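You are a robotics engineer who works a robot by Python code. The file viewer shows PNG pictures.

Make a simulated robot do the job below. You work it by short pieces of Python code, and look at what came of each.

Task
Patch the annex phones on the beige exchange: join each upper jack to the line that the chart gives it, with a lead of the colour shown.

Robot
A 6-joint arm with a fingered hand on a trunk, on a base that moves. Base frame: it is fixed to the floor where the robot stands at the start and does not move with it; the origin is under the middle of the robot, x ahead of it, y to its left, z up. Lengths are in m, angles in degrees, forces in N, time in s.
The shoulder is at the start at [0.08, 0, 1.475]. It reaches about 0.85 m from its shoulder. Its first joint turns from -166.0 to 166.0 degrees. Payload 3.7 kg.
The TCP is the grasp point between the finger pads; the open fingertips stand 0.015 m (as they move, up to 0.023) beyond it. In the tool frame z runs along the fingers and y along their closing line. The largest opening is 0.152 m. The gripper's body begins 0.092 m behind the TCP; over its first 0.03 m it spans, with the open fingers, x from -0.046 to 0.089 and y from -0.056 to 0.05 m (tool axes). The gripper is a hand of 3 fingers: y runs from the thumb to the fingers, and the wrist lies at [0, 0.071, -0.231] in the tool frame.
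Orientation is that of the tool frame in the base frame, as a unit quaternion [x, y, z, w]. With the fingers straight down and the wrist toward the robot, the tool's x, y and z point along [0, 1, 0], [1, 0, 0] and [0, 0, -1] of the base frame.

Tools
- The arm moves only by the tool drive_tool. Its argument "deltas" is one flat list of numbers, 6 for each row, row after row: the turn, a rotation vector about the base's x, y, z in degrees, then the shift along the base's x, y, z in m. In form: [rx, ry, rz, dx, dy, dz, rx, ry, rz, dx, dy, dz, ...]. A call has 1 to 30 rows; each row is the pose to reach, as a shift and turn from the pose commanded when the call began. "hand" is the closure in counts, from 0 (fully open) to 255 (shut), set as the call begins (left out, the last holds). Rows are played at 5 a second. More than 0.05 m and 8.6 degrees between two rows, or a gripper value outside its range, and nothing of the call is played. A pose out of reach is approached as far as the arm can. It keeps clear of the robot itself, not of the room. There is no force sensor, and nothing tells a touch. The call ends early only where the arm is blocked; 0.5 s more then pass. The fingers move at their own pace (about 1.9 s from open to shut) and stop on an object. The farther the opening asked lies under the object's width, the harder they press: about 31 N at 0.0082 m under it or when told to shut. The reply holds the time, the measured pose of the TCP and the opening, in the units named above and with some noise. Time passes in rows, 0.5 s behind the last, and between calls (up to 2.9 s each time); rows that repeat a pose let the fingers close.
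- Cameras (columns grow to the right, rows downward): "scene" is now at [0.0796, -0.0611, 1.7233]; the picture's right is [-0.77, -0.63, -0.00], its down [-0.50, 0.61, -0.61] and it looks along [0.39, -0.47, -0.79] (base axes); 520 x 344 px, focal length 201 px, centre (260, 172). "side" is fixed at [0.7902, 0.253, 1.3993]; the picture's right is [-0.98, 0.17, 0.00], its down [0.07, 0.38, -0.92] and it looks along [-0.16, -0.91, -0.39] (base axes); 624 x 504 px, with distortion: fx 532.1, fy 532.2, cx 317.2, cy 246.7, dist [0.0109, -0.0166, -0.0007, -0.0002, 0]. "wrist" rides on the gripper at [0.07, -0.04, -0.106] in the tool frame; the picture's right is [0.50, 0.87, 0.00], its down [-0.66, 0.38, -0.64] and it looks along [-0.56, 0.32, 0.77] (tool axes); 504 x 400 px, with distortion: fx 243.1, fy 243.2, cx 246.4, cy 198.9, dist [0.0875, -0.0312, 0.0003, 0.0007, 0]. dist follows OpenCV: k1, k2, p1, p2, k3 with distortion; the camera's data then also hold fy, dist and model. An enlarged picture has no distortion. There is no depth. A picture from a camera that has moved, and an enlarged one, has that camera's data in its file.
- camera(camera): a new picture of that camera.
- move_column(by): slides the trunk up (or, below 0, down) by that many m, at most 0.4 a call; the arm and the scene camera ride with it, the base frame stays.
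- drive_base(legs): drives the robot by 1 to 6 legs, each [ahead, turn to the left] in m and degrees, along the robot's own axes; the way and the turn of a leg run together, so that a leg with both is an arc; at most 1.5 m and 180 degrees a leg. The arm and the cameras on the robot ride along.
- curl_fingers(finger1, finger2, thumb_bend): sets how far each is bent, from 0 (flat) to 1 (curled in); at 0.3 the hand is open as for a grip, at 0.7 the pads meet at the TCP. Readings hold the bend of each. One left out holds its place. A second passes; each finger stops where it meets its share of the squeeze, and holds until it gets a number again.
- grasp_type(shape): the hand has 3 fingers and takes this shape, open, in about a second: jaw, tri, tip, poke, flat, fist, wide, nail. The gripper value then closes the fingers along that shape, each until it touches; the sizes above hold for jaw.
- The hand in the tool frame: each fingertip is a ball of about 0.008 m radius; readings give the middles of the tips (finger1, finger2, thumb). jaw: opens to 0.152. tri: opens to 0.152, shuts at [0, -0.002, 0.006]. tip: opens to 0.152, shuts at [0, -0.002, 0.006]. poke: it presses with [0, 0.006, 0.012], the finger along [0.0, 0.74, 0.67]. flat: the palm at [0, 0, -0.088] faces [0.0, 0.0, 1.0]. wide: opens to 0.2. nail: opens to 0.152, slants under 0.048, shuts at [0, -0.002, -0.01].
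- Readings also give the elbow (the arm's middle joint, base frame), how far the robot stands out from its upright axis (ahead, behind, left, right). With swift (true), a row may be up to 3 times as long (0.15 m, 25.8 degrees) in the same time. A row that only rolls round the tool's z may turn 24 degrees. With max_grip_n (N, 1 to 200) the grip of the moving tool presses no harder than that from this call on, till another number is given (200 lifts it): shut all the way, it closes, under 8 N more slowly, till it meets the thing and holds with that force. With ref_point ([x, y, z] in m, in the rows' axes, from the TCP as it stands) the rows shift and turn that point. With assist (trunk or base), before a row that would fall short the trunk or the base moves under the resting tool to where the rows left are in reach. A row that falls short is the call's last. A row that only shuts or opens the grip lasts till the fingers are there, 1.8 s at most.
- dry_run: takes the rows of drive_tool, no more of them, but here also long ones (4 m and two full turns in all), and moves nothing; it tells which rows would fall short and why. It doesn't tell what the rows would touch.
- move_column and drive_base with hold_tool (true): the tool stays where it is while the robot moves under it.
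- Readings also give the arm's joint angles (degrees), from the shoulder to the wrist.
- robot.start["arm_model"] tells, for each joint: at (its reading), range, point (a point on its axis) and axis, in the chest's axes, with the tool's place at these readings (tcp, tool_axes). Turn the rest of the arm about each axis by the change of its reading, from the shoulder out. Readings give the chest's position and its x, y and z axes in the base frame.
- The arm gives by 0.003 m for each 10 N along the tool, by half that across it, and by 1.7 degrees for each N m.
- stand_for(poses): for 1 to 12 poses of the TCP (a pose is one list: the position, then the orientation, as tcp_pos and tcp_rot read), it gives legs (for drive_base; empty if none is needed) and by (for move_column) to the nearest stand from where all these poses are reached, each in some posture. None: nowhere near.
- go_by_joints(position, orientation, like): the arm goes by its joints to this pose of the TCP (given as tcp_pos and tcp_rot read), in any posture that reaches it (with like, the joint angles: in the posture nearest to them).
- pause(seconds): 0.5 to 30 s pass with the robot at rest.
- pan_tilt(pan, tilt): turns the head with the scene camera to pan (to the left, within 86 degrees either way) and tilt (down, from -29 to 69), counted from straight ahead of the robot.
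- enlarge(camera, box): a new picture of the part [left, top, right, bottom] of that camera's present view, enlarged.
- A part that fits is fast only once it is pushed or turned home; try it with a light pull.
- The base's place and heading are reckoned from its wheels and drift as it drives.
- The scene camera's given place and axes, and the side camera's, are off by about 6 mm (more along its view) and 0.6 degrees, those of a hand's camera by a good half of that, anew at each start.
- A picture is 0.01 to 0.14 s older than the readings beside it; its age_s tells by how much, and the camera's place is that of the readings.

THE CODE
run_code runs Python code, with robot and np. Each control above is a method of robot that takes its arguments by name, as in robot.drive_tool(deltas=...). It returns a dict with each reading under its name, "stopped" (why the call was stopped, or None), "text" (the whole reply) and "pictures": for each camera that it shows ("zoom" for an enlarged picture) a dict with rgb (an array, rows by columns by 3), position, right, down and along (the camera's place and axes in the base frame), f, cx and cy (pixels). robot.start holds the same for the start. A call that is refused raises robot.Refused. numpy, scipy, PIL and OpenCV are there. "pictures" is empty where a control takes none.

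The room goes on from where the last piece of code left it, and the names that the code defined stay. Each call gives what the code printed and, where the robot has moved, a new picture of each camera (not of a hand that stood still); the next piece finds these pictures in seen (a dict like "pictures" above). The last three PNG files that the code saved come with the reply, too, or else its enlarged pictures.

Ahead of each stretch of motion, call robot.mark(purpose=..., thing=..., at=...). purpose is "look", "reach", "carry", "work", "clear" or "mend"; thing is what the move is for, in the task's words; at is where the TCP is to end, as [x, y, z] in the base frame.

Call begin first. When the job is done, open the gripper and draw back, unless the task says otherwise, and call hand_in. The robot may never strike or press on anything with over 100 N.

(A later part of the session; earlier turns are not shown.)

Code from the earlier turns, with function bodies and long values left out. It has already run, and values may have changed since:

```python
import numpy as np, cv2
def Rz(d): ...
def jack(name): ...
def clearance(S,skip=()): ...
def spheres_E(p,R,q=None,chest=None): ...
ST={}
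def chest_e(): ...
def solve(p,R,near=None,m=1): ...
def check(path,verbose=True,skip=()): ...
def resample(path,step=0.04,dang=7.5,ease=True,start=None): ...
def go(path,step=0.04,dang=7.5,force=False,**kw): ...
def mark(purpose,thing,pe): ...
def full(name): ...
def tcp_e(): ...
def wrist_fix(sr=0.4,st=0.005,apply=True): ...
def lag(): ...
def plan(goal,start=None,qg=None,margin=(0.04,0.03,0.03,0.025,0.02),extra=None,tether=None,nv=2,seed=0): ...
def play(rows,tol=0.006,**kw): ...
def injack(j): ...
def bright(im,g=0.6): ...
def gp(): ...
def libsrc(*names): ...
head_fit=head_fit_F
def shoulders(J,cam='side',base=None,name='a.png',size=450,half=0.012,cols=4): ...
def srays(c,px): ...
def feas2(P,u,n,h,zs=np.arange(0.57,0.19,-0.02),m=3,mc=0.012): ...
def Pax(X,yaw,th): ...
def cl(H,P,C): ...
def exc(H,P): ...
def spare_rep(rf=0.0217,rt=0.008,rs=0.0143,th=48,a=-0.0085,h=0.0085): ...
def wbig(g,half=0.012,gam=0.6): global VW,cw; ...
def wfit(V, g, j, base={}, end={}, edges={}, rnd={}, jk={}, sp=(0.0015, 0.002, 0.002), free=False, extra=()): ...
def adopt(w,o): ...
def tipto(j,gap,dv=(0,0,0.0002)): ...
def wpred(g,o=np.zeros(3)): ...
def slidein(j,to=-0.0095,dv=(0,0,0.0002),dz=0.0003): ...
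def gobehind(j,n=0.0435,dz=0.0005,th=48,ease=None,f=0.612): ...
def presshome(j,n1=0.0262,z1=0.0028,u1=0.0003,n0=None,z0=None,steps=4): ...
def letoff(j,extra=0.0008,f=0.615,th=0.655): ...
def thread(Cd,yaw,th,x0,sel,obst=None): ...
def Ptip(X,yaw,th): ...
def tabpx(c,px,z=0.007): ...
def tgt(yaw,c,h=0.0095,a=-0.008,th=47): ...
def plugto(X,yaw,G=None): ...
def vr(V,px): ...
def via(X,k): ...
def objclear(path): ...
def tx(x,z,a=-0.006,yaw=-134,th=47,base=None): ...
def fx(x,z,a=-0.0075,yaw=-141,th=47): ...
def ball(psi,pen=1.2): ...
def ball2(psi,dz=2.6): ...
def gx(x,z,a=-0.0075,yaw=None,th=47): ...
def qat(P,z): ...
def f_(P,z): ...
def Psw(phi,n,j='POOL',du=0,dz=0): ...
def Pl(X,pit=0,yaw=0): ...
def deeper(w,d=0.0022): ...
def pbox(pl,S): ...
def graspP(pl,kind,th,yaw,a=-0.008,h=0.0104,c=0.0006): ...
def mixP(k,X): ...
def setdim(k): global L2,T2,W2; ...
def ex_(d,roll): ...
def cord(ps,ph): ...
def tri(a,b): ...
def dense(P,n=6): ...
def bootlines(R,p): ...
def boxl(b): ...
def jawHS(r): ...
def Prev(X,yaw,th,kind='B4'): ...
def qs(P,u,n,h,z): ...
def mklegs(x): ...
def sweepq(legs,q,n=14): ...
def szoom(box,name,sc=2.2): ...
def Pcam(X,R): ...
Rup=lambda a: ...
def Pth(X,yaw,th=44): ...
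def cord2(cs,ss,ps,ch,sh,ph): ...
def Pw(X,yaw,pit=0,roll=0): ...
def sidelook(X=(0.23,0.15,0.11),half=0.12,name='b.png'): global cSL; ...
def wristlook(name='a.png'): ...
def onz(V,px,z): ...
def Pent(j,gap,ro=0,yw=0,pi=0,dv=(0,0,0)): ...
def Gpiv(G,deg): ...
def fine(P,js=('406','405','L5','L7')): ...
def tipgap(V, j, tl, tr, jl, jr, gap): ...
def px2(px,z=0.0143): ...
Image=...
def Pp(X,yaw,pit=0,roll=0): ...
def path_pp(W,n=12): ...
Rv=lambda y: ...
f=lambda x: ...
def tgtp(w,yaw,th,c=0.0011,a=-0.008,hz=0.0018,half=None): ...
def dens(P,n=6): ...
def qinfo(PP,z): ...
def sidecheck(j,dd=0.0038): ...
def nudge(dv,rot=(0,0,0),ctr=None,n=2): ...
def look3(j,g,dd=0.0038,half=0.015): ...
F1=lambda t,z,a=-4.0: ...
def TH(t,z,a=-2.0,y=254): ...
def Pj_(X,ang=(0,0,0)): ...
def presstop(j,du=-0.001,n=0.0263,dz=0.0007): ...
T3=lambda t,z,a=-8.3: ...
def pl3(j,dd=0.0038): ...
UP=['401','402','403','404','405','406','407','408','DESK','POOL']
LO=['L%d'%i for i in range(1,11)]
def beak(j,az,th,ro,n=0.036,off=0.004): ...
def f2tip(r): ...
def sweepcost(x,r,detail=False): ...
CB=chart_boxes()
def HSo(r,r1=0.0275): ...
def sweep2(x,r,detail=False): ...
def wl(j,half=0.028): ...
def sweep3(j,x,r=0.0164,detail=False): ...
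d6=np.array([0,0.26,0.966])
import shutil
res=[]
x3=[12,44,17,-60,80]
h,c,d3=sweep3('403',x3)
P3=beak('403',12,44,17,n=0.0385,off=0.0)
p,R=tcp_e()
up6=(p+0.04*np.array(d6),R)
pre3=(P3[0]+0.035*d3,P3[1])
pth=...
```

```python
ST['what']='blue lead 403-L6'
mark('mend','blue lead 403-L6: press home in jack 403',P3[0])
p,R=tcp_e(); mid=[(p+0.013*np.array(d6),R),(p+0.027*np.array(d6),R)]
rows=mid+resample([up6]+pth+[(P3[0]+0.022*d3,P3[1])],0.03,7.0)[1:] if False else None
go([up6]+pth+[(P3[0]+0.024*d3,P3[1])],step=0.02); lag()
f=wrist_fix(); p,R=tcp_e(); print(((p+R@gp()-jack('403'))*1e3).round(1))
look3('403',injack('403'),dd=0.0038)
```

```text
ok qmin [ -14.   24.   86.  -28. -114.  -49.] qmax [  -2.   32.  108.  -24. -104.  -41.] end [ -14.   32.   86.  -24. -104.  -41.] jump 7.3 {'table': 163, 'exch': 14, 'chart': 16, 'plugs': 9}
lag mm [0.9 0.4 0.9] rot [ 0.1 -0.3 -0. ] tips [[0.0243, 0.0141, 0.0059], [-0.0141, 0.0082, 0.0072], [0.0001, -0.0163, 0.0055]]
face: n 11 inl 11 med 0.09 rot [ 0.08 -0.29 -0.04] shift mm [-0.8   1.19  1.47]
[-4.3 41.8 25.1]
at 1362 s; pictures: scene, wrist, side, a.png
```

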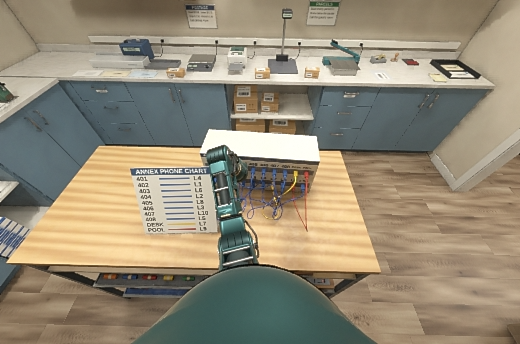

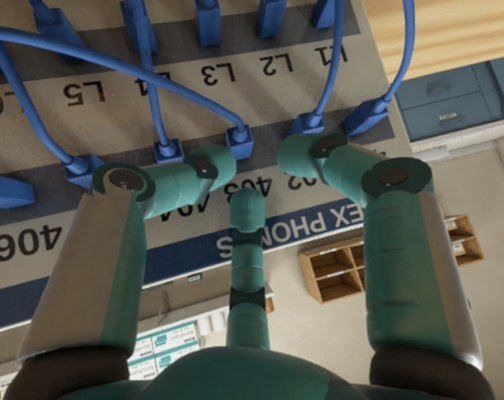

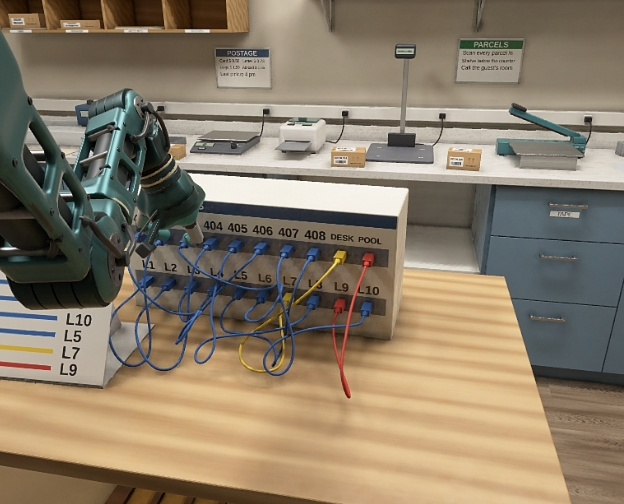

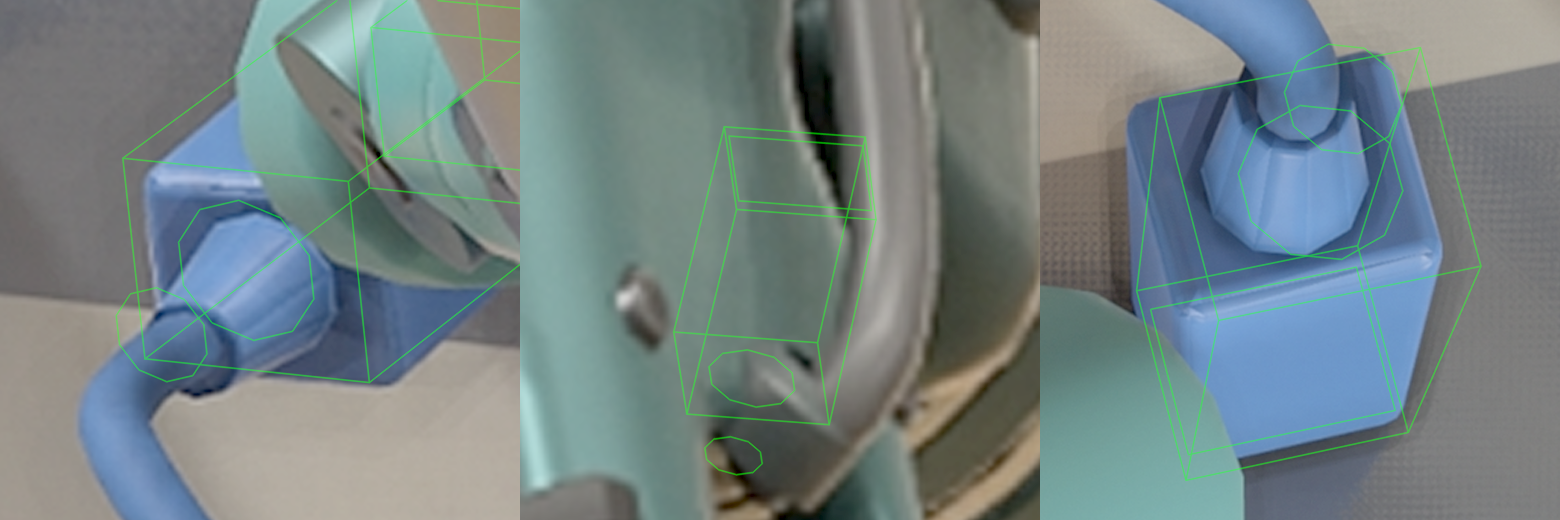

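```python
p,R=tcp_e(); tgt=P3[0]+[-0.0008,0,0.0002]
rows=[(p+(tgt-p)*s,P3[1]) for s in (0.35,0.7,1.0)]
check(rows); play(rows,tol=0.008); lag(); f=wrist_fix(); p,R=tcp_e(); print(((p+R@gp()-jack('403'))*1e3).round(1))
look3('403',injack('403'),dd=0.0038)
```

```text
ok qmin [ -14.   31.   82.  -24. -102.  -41.] qmax [-14.  32.  85. -24. -99. -39.] end [-14.  31.  82. -24. -99. -39.] jump 1.7 {'table': 139, 'exch': 12, 'chart': 20, 'plugs': -1}
lag mm [-1.3 -0.5  0.7] rot [-0.1  0.2  0.5] tips [[0.0243, 0.0141, 0.0059], [-0.0141, 0.0082, 0.0072], [0.0001, -0.0163, 0.0055]]
face: n 11 inl 11 med 0.14 rot [0.02 0.22 0.36] shift mm [-1.21 -1.29  0.64]
[-1.3 37.4  0.7]
at 1363 s; pictures: scene, wrist, side, a.png
```

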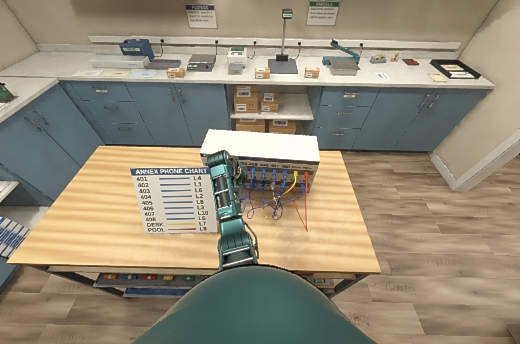

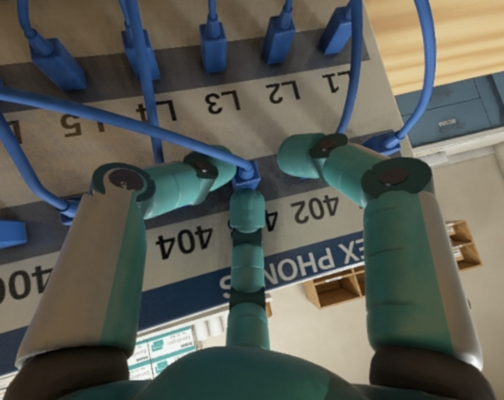

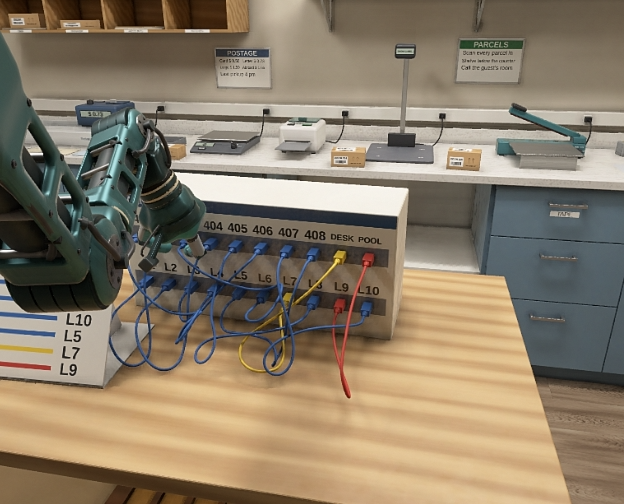

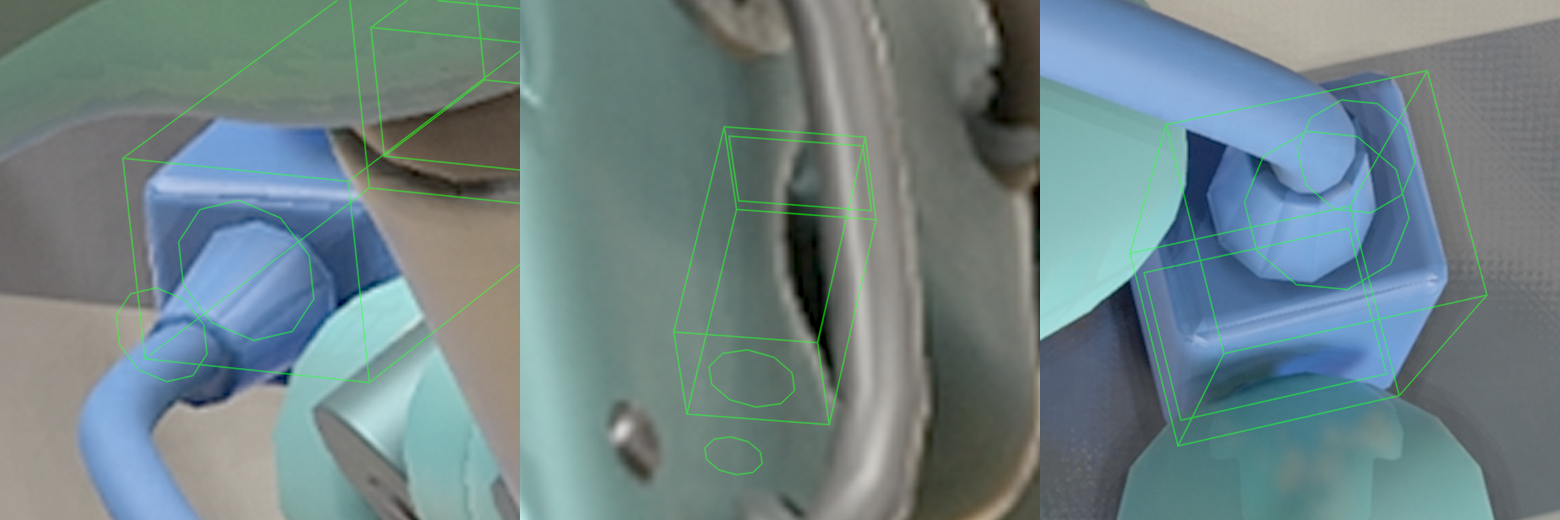

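```python
presstop('403',du=0.0012,dz=0.0003); pl3('403')
```

```text
lag mm [0.7 1.4 0.2] rot [-0.1 -0.   0.2] tips [[0.01, 0.006, 0.0061], [-0.0129, 0.0081, 0.0059], [0.0005, -0.0092, 0.0052]]
ok qmin [-14.  32.  78. -24. -99. -39.] qmax [-14.  33.  81. -24. -98. -39.] end [-14.  33.  78. -24. -98. -39.] jump 1.5 {'table': 144, 'exch': 0, 'chart': 31, 'plugs': -8}
lag mm [-0.2 10.4  1.4] rot [0.7 0.3 0.2] tips [[0.0071, 0.0049, 0.0051], [-0.015, 0.0095, 0.0081], [-0.0007, -0.0091, 0.0091]]
face: n 7 inl 7 med 0.11 rot [ 0.   -0.01 -0.13] shift mm [-0.78  0.89  0.5 ]
gp-jack [-0.  37.6  2.2] cmd [ 1.2 26.3  0.3]
at 1365 s; pictures: scene, wrist, side, a.png
```

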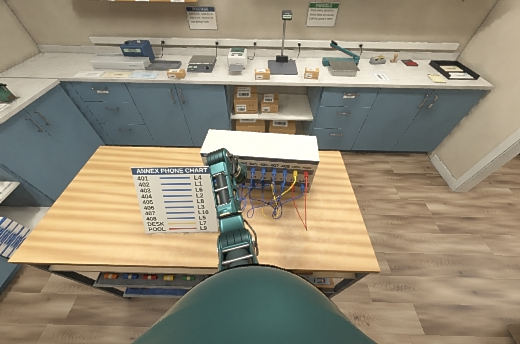

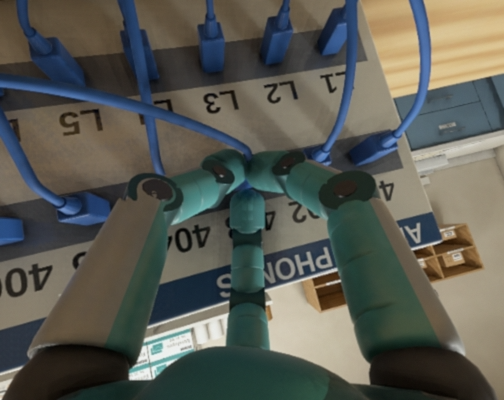

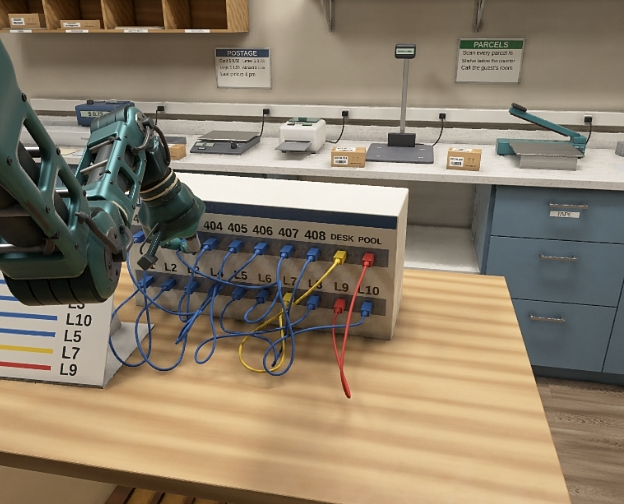

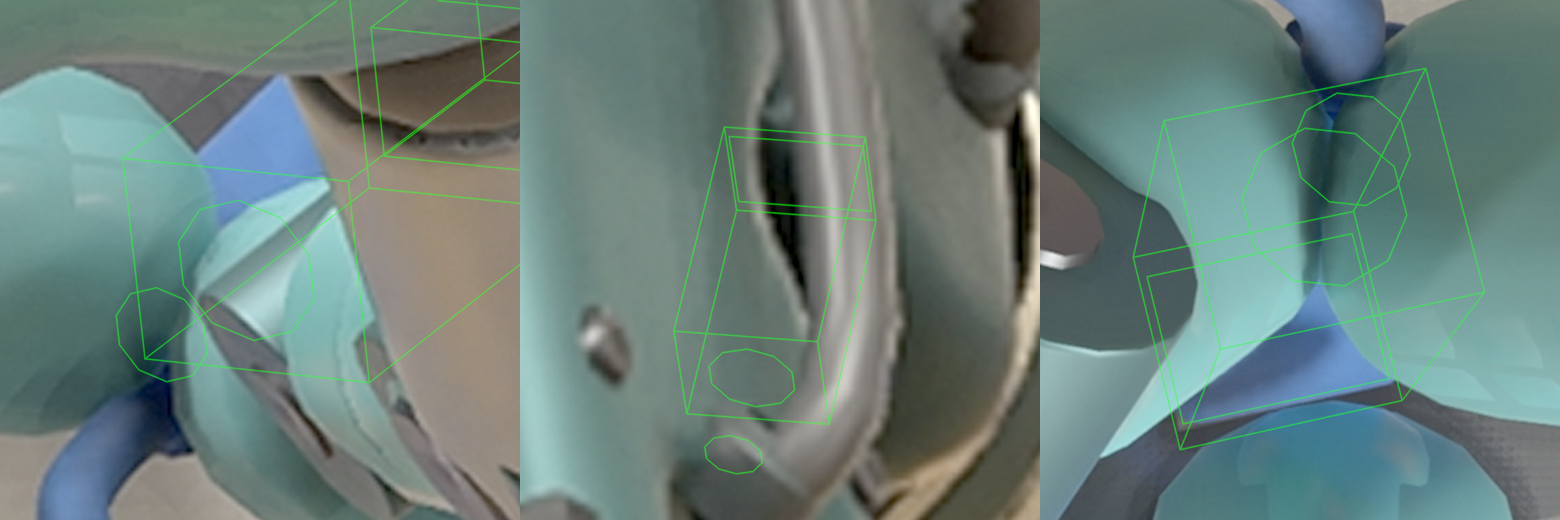

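```python
p,R=tcp_e(); play([(p+[0,0.001,0.0018],R),(p+[0,0.001,0.0035],R)],tol=0.014); lag(); pl3('403')
```

```text
lag mm [-0.3 10.2  0.5] rot [0.7 0.3 0.3] tips [[0.0071, 0.0049, 0.0051], [-0.0137, 0.0088, 0.006], [-0.0002, -0.009, 0.0078]]
face: n 8 inl 8 med 0.18 rot [ 0.1  -0.07 -0.13] shift mm [-0.09 -0.07 -1.35]
gp-jack [ 0.5 37.5  2.8] cmd [ 1.2 27.3  3.8]
at 1366 s; pictures: scene, wrist, side, a.png
```

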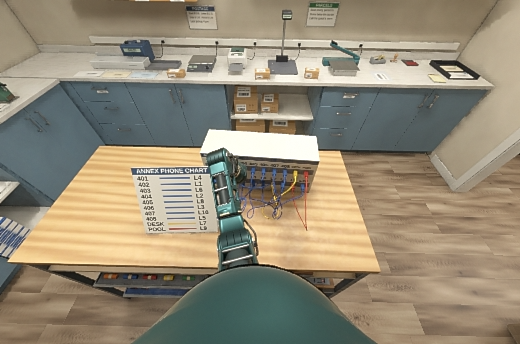

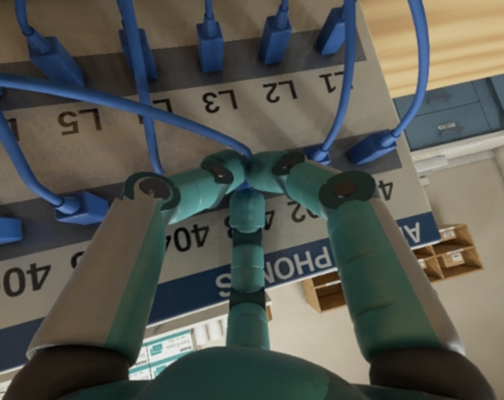

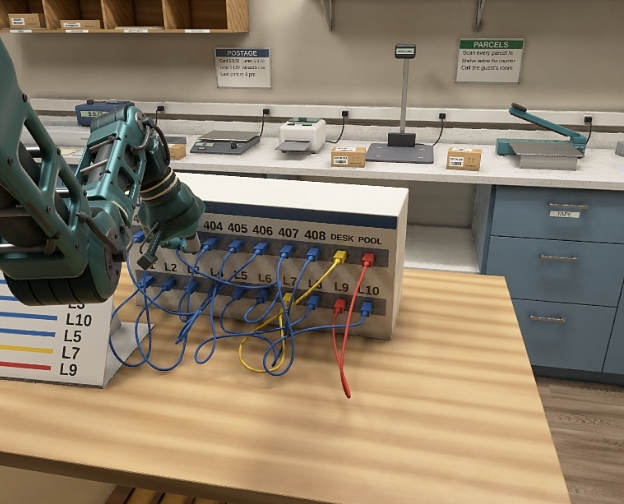

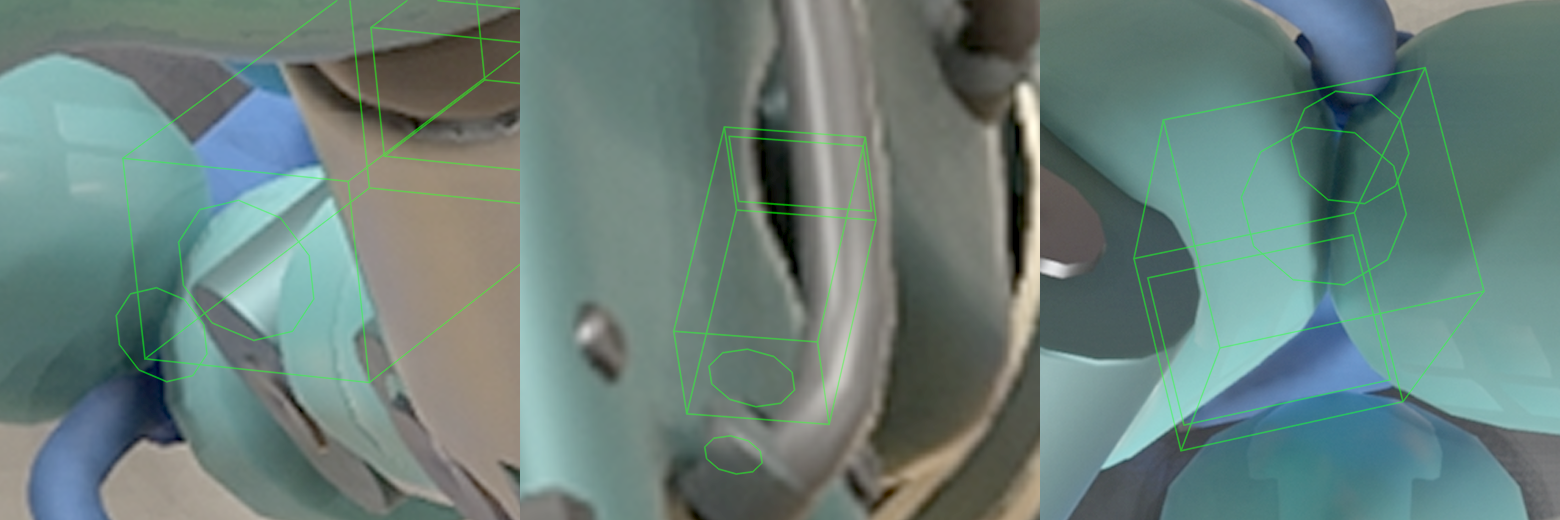

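```python
p,R=tcp_e(); play([(p+[0,0,0.0015],R),(p+[0,0,0.003],R)],tol=0.014); lag(); pl3('403')
```

```text
lag mm [-0.5  9.5 -1.2] rot [0.8 0.3 0.3] tips [[0.0071, 0.0049, 0.0051], [-0.0137, 0.0088, 0.006], [-0.0003, -0.0106, 0.008]]
face: n 9 inl 9 med 0.15 rot [-0.05 -0.07 -0.04] shift mm [-0.47  0.13  0.2 ]
gp-jack [ 0.2 37.   5.9] cmd [ 1.2 27.3  6.8]
at 1367 s; pictures: scene, wrist, side, a.png
```

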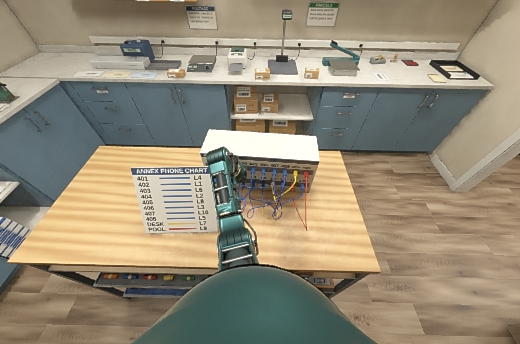

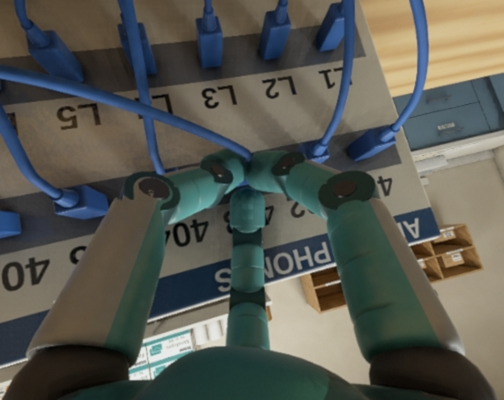

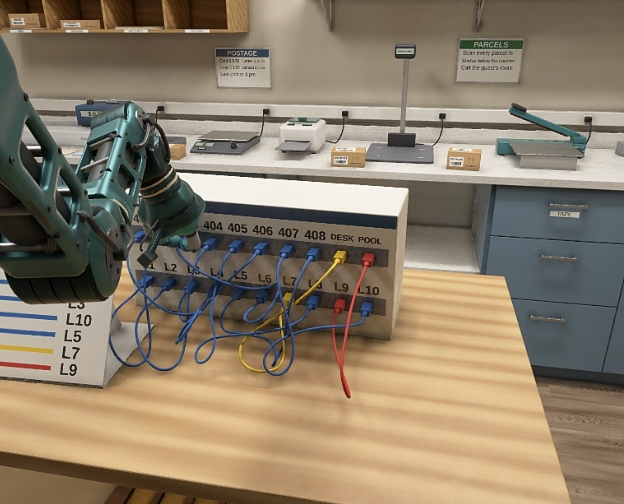

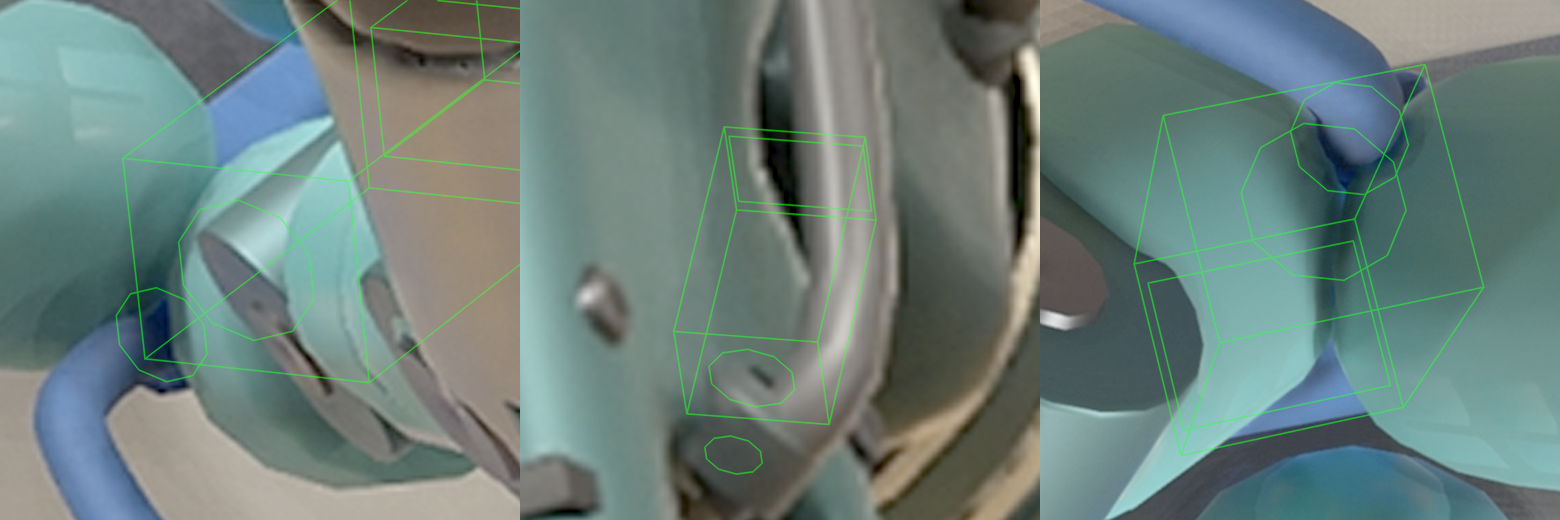

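```python
letoff('403',f=0.607,th=0.655); lag(); pl3('403')
```

```text
lag mm [ 1.9  0.2 -0.2] rot [-0.  -0.1  0.2] tips [[0.0016, 0.0008, 0.0022], [-0.0137, 0.0088, 0.006], [0.0, -0.0103, 0.0043]]
lag mm [ 0.9  0.5 -1. ] rot [ 0.1 -0.1  0.1] tips [[0.0245, 0.0141, 0.0063], [-0.0137, 0.0088, 0.006], [0.0004, -0.0163, 0.0063]]
face: n 11 inl 11 med 0.12 rot [-0.06  0.05  0.05] shift mm [-0.65  0.57 -0.16]
gp-jack [ 1.  38.8  5.3] cmd [ 0.7 37.7  6.4]
at 1369 s; pictures: scene, wrist, side, a.png
```

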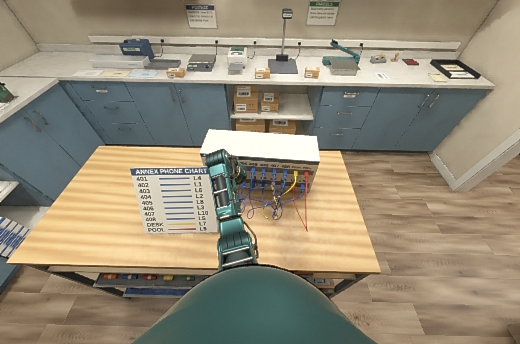

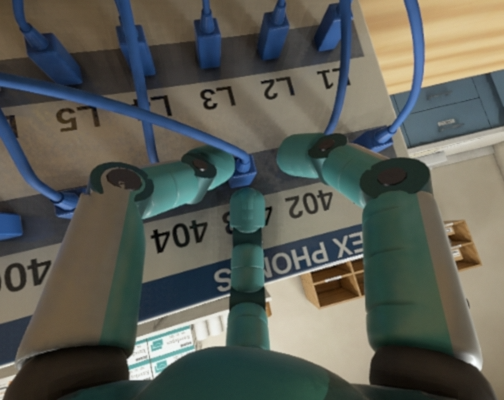

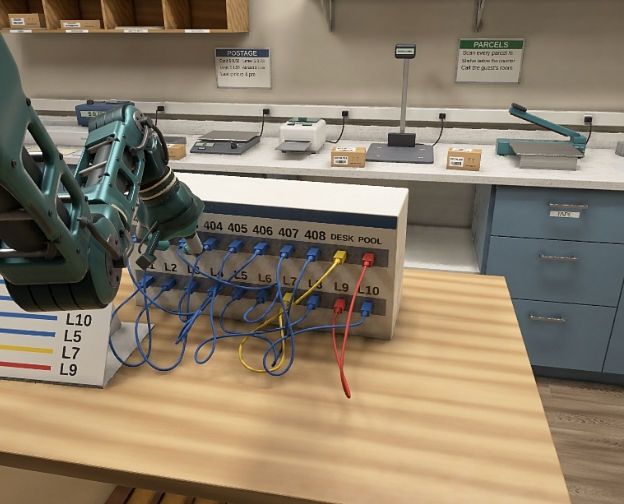

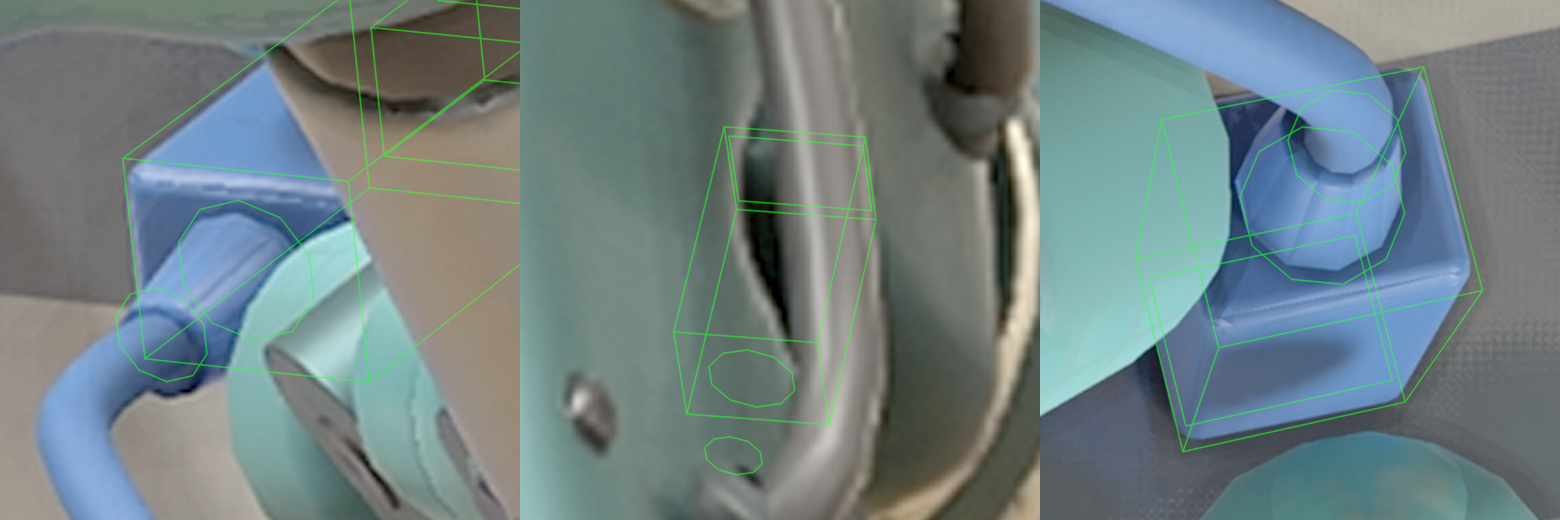

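```python
ch=chest_e(); b,fh=head_fit(); hb=b.moved(*fh); sidefull=full('side')
def campos(c):
    for a in ('p','pos','t','position','C'):
        if hasattr(c,a): return np.array(getattr(c,a))
print(vars(hb).keys()); cps=[campos(hb),campos(sidefull)]; print(cps)
print([ (np.round(x[0],3) if hasattr(x[0],'__len__') else x[0]) for x in CB])
JP=np.array([jack(k)+[0,0.012,0] for k in UP+LO])
def occl(S):
    o=[]
    for c in cps:
        D=JP-c; L=np.linalg.norm(D,axis=1); D=D/L[:,None]; V=S[:,:3]-c; t=np.clip(V@D.T,0,L[None]); dist=np.linalg.norm(V[:,None,:]-t[:,:,None]*D[None],axis=2)-S[:,3][:,None]; o.append(dist.min())
    return o
p,R=tcp_e(); qa=solve(p,R,m=-1); print(qa)
out=[]
for u in (-0.1,0.0,0.45,0.52,0.6):
  for n_ in (0.06,0.12,0.2):
    for z in (0.3,0.36,0.42):
      for az in (0,-20,20):
        P=(np.array([u,n_,z]),Rz(az)@R); q=solve(*P,near=qa,m=3)
        if q is None or q[2]<20: continue
        S=spheres_E(P[0],P[1],q,ch); c=clearance(S); oc=occl(S)
        out.append((round(np.linalg.norm(P[0]-p),2),u,n_,z,az,np.round(oc,3),{k:round(v*1e3) for k,v in c.items()},q.round()))
out=[o for o in out if min(o[5])>0.008 and min(o[6].values())>70]; out.sort(key=lambda o:o[0])
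for o in out[:10]: print(o)
```

```text
face: n 33 inl 33 med 0.17 rot [-0.06 -0.11  0.09] shift mm [-0.31  5.54  1.81]
dict_keys(['p', 'rgb', 'f', 'fy', 'cx', 'cy', 'dist', 'R', 't'])
[array({'position': array([0.9157, 0.0459, 1.7208]), 'right': array([-0.9256,  0.3784,  0.    ]), 'down': array([ 0.2897,  0.7087, -0.6432]), 'along': array([-0.2434, -0.5954, -0.7657]), 'f': 201.4, 'cx': 260.0, 'cy': 172.0, 'age_s': 0.019, 'rgb': array([[[130, 118,  98],
        [129, 117,  97],
        [127, 115,  96],
        ...,
        [168, 152, 127],
        [170, 154, 129],
        [171, 155, 129]],

       [[135, 123, 101],
        [128, 116,  95],
        [130, 118,  98],
        ...,
        [168, 153, 128],
        [171, 156, 131],
        [172, 157, 132]],

       [[137, 124, 102],
        [132, 120,  98],
        [130, 118,  97],
        ...,
        [169, 154, 129],
        [172, 157, 132],
        [172, 157, 132]],

       ...,

       [[141, 119,  94],
        [136, 114,  89],
        [137, 115,  90],
        ...,
        [ 95,  79,  59],
        [ 93,  76,  56],
        [ 93,  76,  56]],

       [[135, 113,  87],
        [134, 113,  87],
        [137, 116,  91],
        ...,
        [ 98,  82,  63],
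        [ 91,  75,  55],
        [ 91,  74,  54]],

       [[131, 110,  84],
        [136, 115,  89],
        [137, 116,  90],
        ...,
        [101,  85,  68],
        [ 97,  81,  61],
        [ 90,  74,  54]]], shape=(344, 520, 3), dtype=uint8)}, dtype=object), array({'position': array([0.7902, 0.253 , 1.3993]), 'right': array([-0.9849,  0.1729,  0.    ]), 'down': array([ 0.0668,  0.3808, -0.9222]), 'along': array([-0.1595, -0.9083, -0.3866]), 'f': 532.1, 'cx': 317.2, 'cy': 246.7, 'fy': 532.2, 'dist': array([ 0.0109, -0.0166, -0.0007, -0.0002,  0.    ]), 'model': 'radial', 'age_s': 0.037, 'rgb': array([[[ 70,  45,  22],
        [ 57,  33,  11],
        [ 50,  27,   6],
        ...,
        [ 94,  80,  65],
        [ 94,  79,  64],
        [ 94,  79,  65]],

       [[ 73,  48,  23],
        [ 61,  37,  13],
        [ 53,  29,   8],
        ...,
        [ 96,  83,  68],
        [ 95,  81,  66],
        [ 95,  82,  67]],

       [[ 76,  51,  25],
        [ 70,  45,  20],
        [ 58,  33,  11],
        ...,
        [ 97,  84,  69],
        [ 97,  84,  69],
        [ 97,  85,  69]],

       ...,

       [[131, 104,  72],
        [130, 105,  72],
        [129, 104,  72],
        ...,
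        [145, 122,  98],
        [141, 118,  95],
        [140, 116,  93]],

       [[130, 104,  71],
        [131, 106,  73],
        [129, 105,  72],
        ...,
        [146, 124, 100],
        [143, 121,  97],
        [140, 117,  94]],

       [[130, 104,  71],
        [130, 105,  72],
        [130, 105,  73],
        ...,
        [142, 119,  96],
        [145, 122,  98],
        [146, 123, 100]]], shape=(504, 624, 3), dtype=uint8)}, dtype=object)]
[array([0.557, 0.183, 0.126]), array([0.558, 0.166, 0.001]), array([0.474, 0.137, 0.04 ]), array([0.474, 0.137, 0.12 ])]
[ -14.6105   31.6381   82.2668  -24.027  -100.1773  -39.5426]
Traceback (most recent call last):
  File "code916", line 21, in <module>
    S=spheres_E(P[0],P[1],q,ch); c=clearance(S); oc=occl(S)
                                                    ~~~~^^^
  File "code916", line 11, in occl
    D=JP-c; L=np.linalg.norm(D,axis=1); D=D/L[:,None]; V=S[:,:3]-c; t=np.clip(V@D.T,0,L[None]); dist=np.linalg.norm(V[:,None,:]-t[:,:,None]*D[None],axis=2)-S[:,3][:,None]; o.append(dist.min())
      ~~^~
TypeError: unsupported operand type(s) for -: 'float' and 'dict'
at 1369 s; pictures: 6164_zoom.png, 6165_zoom.png, 6166_zoom.png
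```

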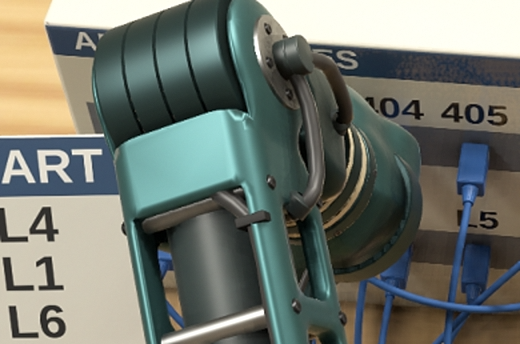

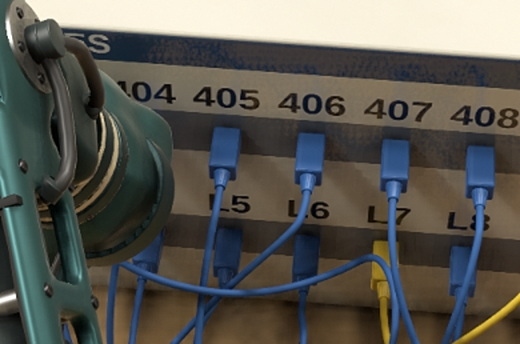

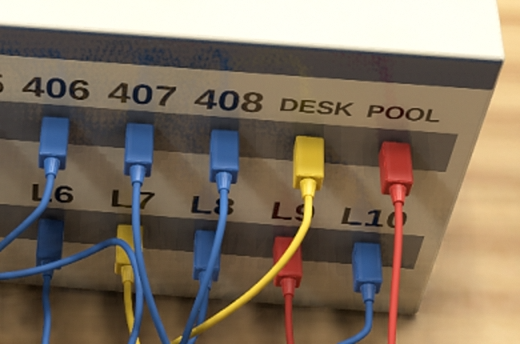

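```python
cps=[np.array(hb.t),np.array(sidefull.t)]; print(cps)
out=[]
for u in (-0.12,-0.05,0.02,0.45,0.52,0.6):
  for n_ in (0.06,0.12,0.2):
    for z in (0.28,0.34,0.40):
      for az in (0,-25,25):
        P=(np.array([u,n_,z]),Rz(az)@R); q=solve(*P,near=qa,m=3)
        if q is None or q[2]<20: continue
        S=spheres_E(P[0],P[1],q,ch); c=clearance(S); oc=occl(S)
        out.append((round(np.linalg.norm(P[0]-p),2),u,n_,z,az,np.round(oc,3),{k:round(v*1e3) for k,v in c.items()},q.round()))
print(len(out))
o2=[o for o in out if min(o[5])>0.005 and min(o[6].values())>70]; o2.sort(key=lambda o:o[0])
for o in o2[:10]: print(o)
```

```text
[array([0.1971, 0.5768, 0.813 ]), array([-0.0813,  0.7886,  0.4991])]
32
(np.float64(0.3), 0.6, 0.06, 0.34, 25, array([0.032, 0.144]), {'table': 319, 'exch': 133, 'chart': 78, 'plugs': 192}, array([ -33.,   59.,   65.,  -23., -108.,  -49.]))
(np.float64(0.45), -0.05, 0.06, 0.34, 25, array([0.055, 0.026]), {'table': 319, 'exch': 122, 'chart': 434, 'plugs': 182}, array([  41.,   56.,   74.,    8., -104., -109.]))
(np.float64(0.47), -0.05, 0.06, 0.4, 25, array([0.044, 0.065]), {'table': 377, 'exch': 173, 'chart': 447, 'plugs': 238}, array([  41.,   62.,   74.,    8., -110., -108.]))
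(np.float64(0.49), -0.12, 0.06, 0.28, 25, array([0.066, 0.041]), {'table': 259, 'exch': 128, 'chart': 470, 'plugs': 173}, array([  47.,   60.,   51.,   10.,  -86., -117.]))
(np.float64(0.51), -0.12, 0.06, 0.34, 0, array([0.065, 0.021]), {'table': 319, 'exch': 150, 'chart': 444, 'plugs': 210}, array([  43.,   55.,   75.,   -2., -103.,  -91.]))
(np.float64(0.51), -0.12, 0.06, 0.34, -25, array([0.051, 0.008]), {'table': 319, 'exch': 144, 'chart': 410, 'plugs': 208}, array([  38.,   52.,   83.,  -17., -112.,  -69.]))
(np.float64(0.51), -0.12, 0.06, 0.34, 25, array([0.059, 0.067]), {'table': 319, 'exch': 159, 'chart': 481, 'plugs': 216}, array([  47.,   64.,   54.,   10.,  -93., -116.]))
(np.float64(0.52), -0.12, 0.12, 0.34, 25, array([0.085, 0.012]), {'table': 319, 'exch': 188, 'chart': 483, 'plugs': 235}, array([  51.,   56.,   74.,   12., -105., -117.]))
(np.float64(0.53), -0.12, 0.06, 0.4, 0, array([0.052, 0.059]), {'table': 375, 'exch': 195, 'chart': 458, 'plugs': 260}, array([  43.,   62.,   74.,   -3., -110.,  -92.]))
(np.float64(0.53), -0.12, 0.06, 0.4, 25, array([0.05 , 0.089]), {'table': 379, 'exch': 202, 'chart': 495, 'plugs': 265}, array([  47.,   70.,   54.,   10.,  -99., -115.]))
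at 1369 s; pictures: none, as the robot has not moved
```

```python
p,R=tcp_e(); up3=(p+0.045*d3,R); PK=(np.array([-0.05,0.07,0.35]),Rz(25)@R)
pth=plan(PK,start=up3,margin=(0.06,0.06,0.04,0.06,0.05))
path=[up3]+pth; ok,_=check(path); assert ok
mark('clear','blue lead 403-L6 and the exchange',PK[0])
rows=resample(path,0.035,7.5)
k=next(i for i,r_ in enumerate(rows) if r_[0][0]<0.24 and r_[0][2]>0.235); print(len(rows),k,rows[k][0])
first=[(p+0.012*d3,R),(p+0.028*d3,R)]+[r_ for r_ in rows[:k+1] if r_[0][2]>p[2]+0.04]
play(first,tol=0.01); play(rows[k+1:],tol=0.01,hand=0); lag()
```

```text
plan len 0.44 clear(table,exch,chart,plugs,cables) [189.  17.  15.  33.  41.] mid [221.  53.  82.  70.  78.] tcp lo [-0.05  0.04  0.21] hi [0.35 0.09 0.35]
ok qmin [ -14.   27.   77.  -25. -114. -109.] qmax [  42.   55.  112.    8. -107.  -44.] end [  42.   55.   77.    8. -107. -109.] jump 7.5 {'table': 189, 'exch': 17, 'chart': 15, 'plugs': 33}
16 5 [0.2378 0.0857 0.262 ]
lag mm [ 1.7 -1.2  1. ] rot [-0.  -0.1 -0.1] tips [[0.0727, 0.0419, 0.0062], [-0.073, 0.0417, 0.0061], [-0.0007, -0.0844, 0.006]]
at 1373 s; pictures: scene, wrist, side
```

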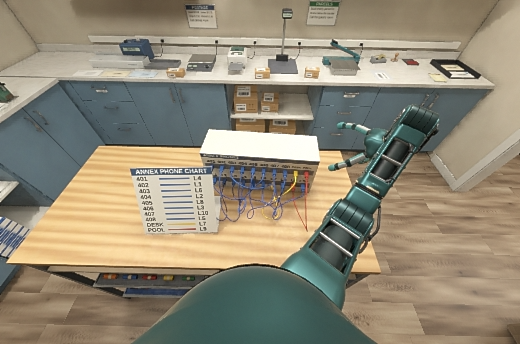

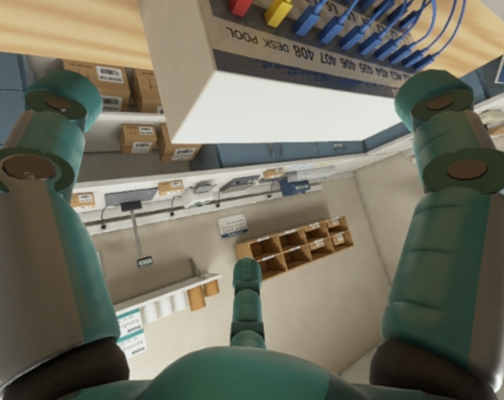

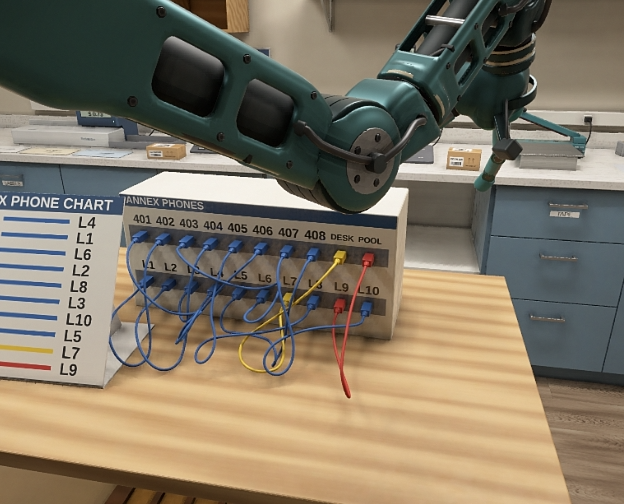

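```python
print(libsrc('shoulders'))
b,fh=head_fit(); hb=b.moved(*fh); sidefull=full('side')
r1=shoulders(UP+LO,'scene',hb,size=300,cols=5)
import os,glob
print(type(r1), sorted(glob.glob('*.png'),key=os.path.getmtime)[-3:])
```

```text
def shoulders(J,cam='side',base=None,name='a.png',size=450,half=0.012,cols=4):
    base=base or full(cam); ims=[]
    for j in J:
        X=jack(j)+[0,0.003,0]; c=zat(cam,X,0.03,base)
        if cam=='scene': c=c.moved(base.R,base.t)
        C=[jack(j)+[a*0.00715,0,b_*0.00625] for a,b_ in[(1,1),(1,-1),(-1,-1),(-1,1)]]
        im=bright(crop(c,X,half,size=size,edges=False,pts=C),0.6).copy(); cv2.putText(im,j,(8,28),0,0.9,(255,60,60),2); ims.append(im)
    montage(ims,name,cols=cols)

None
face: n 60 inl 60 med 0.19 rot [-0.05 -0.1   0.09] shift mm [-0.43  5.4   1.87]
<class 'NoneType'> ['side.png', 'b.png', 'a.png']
at 1373 s; pictures: a.png
```

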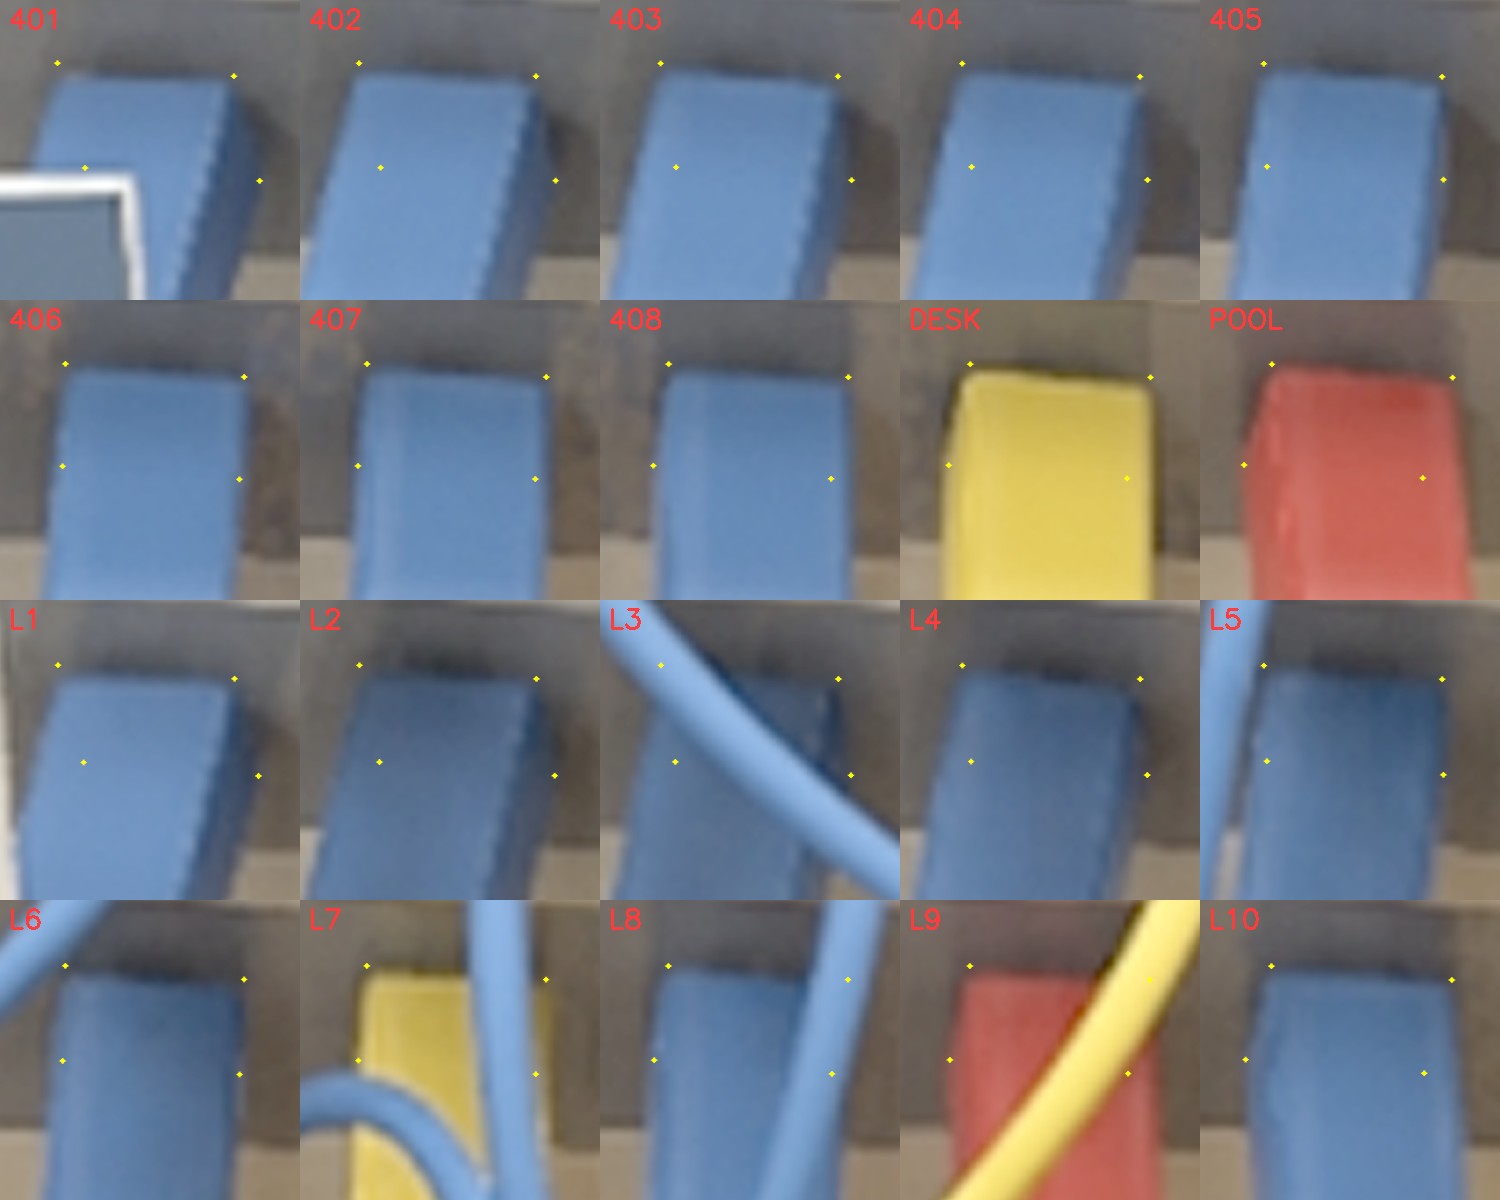

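```python
shoulders(UP+LO,'side',sidefull,size=300,cols=5,name='a.png')
def mosaic(cam,box,nx,ny):
    l,t,r_,b_=box; rowsI=[]
    for iy in range(ny):
        ims=[]
        for ix in range(nx):
            bx=[l+(r_-l)*ix/nx,t+(b_-t)*iy/ny,l+(r_-l)*(ix+1)/nx,t+(b_-t)*(iy+1)/ny]
            ims.append(robot.enlarge(camera=cam,box=[int(round(v)) for v in bx])['pictures']['zoom']['rgb'])
        rowsI.append(np.hstack(ims))
    return np.vstack(rowsI)
Image.fromarray(bright(mosaic('side',(100,205,400,405),3,2)[:, :],0.8)).save('b.png')
Image.fromarray(bright(mosaic('scene',(200,155,320,235),3,3),0.8)).save('c.png')
```

```text
at 1373 s; pictures: a.png, b.png, c.png
```

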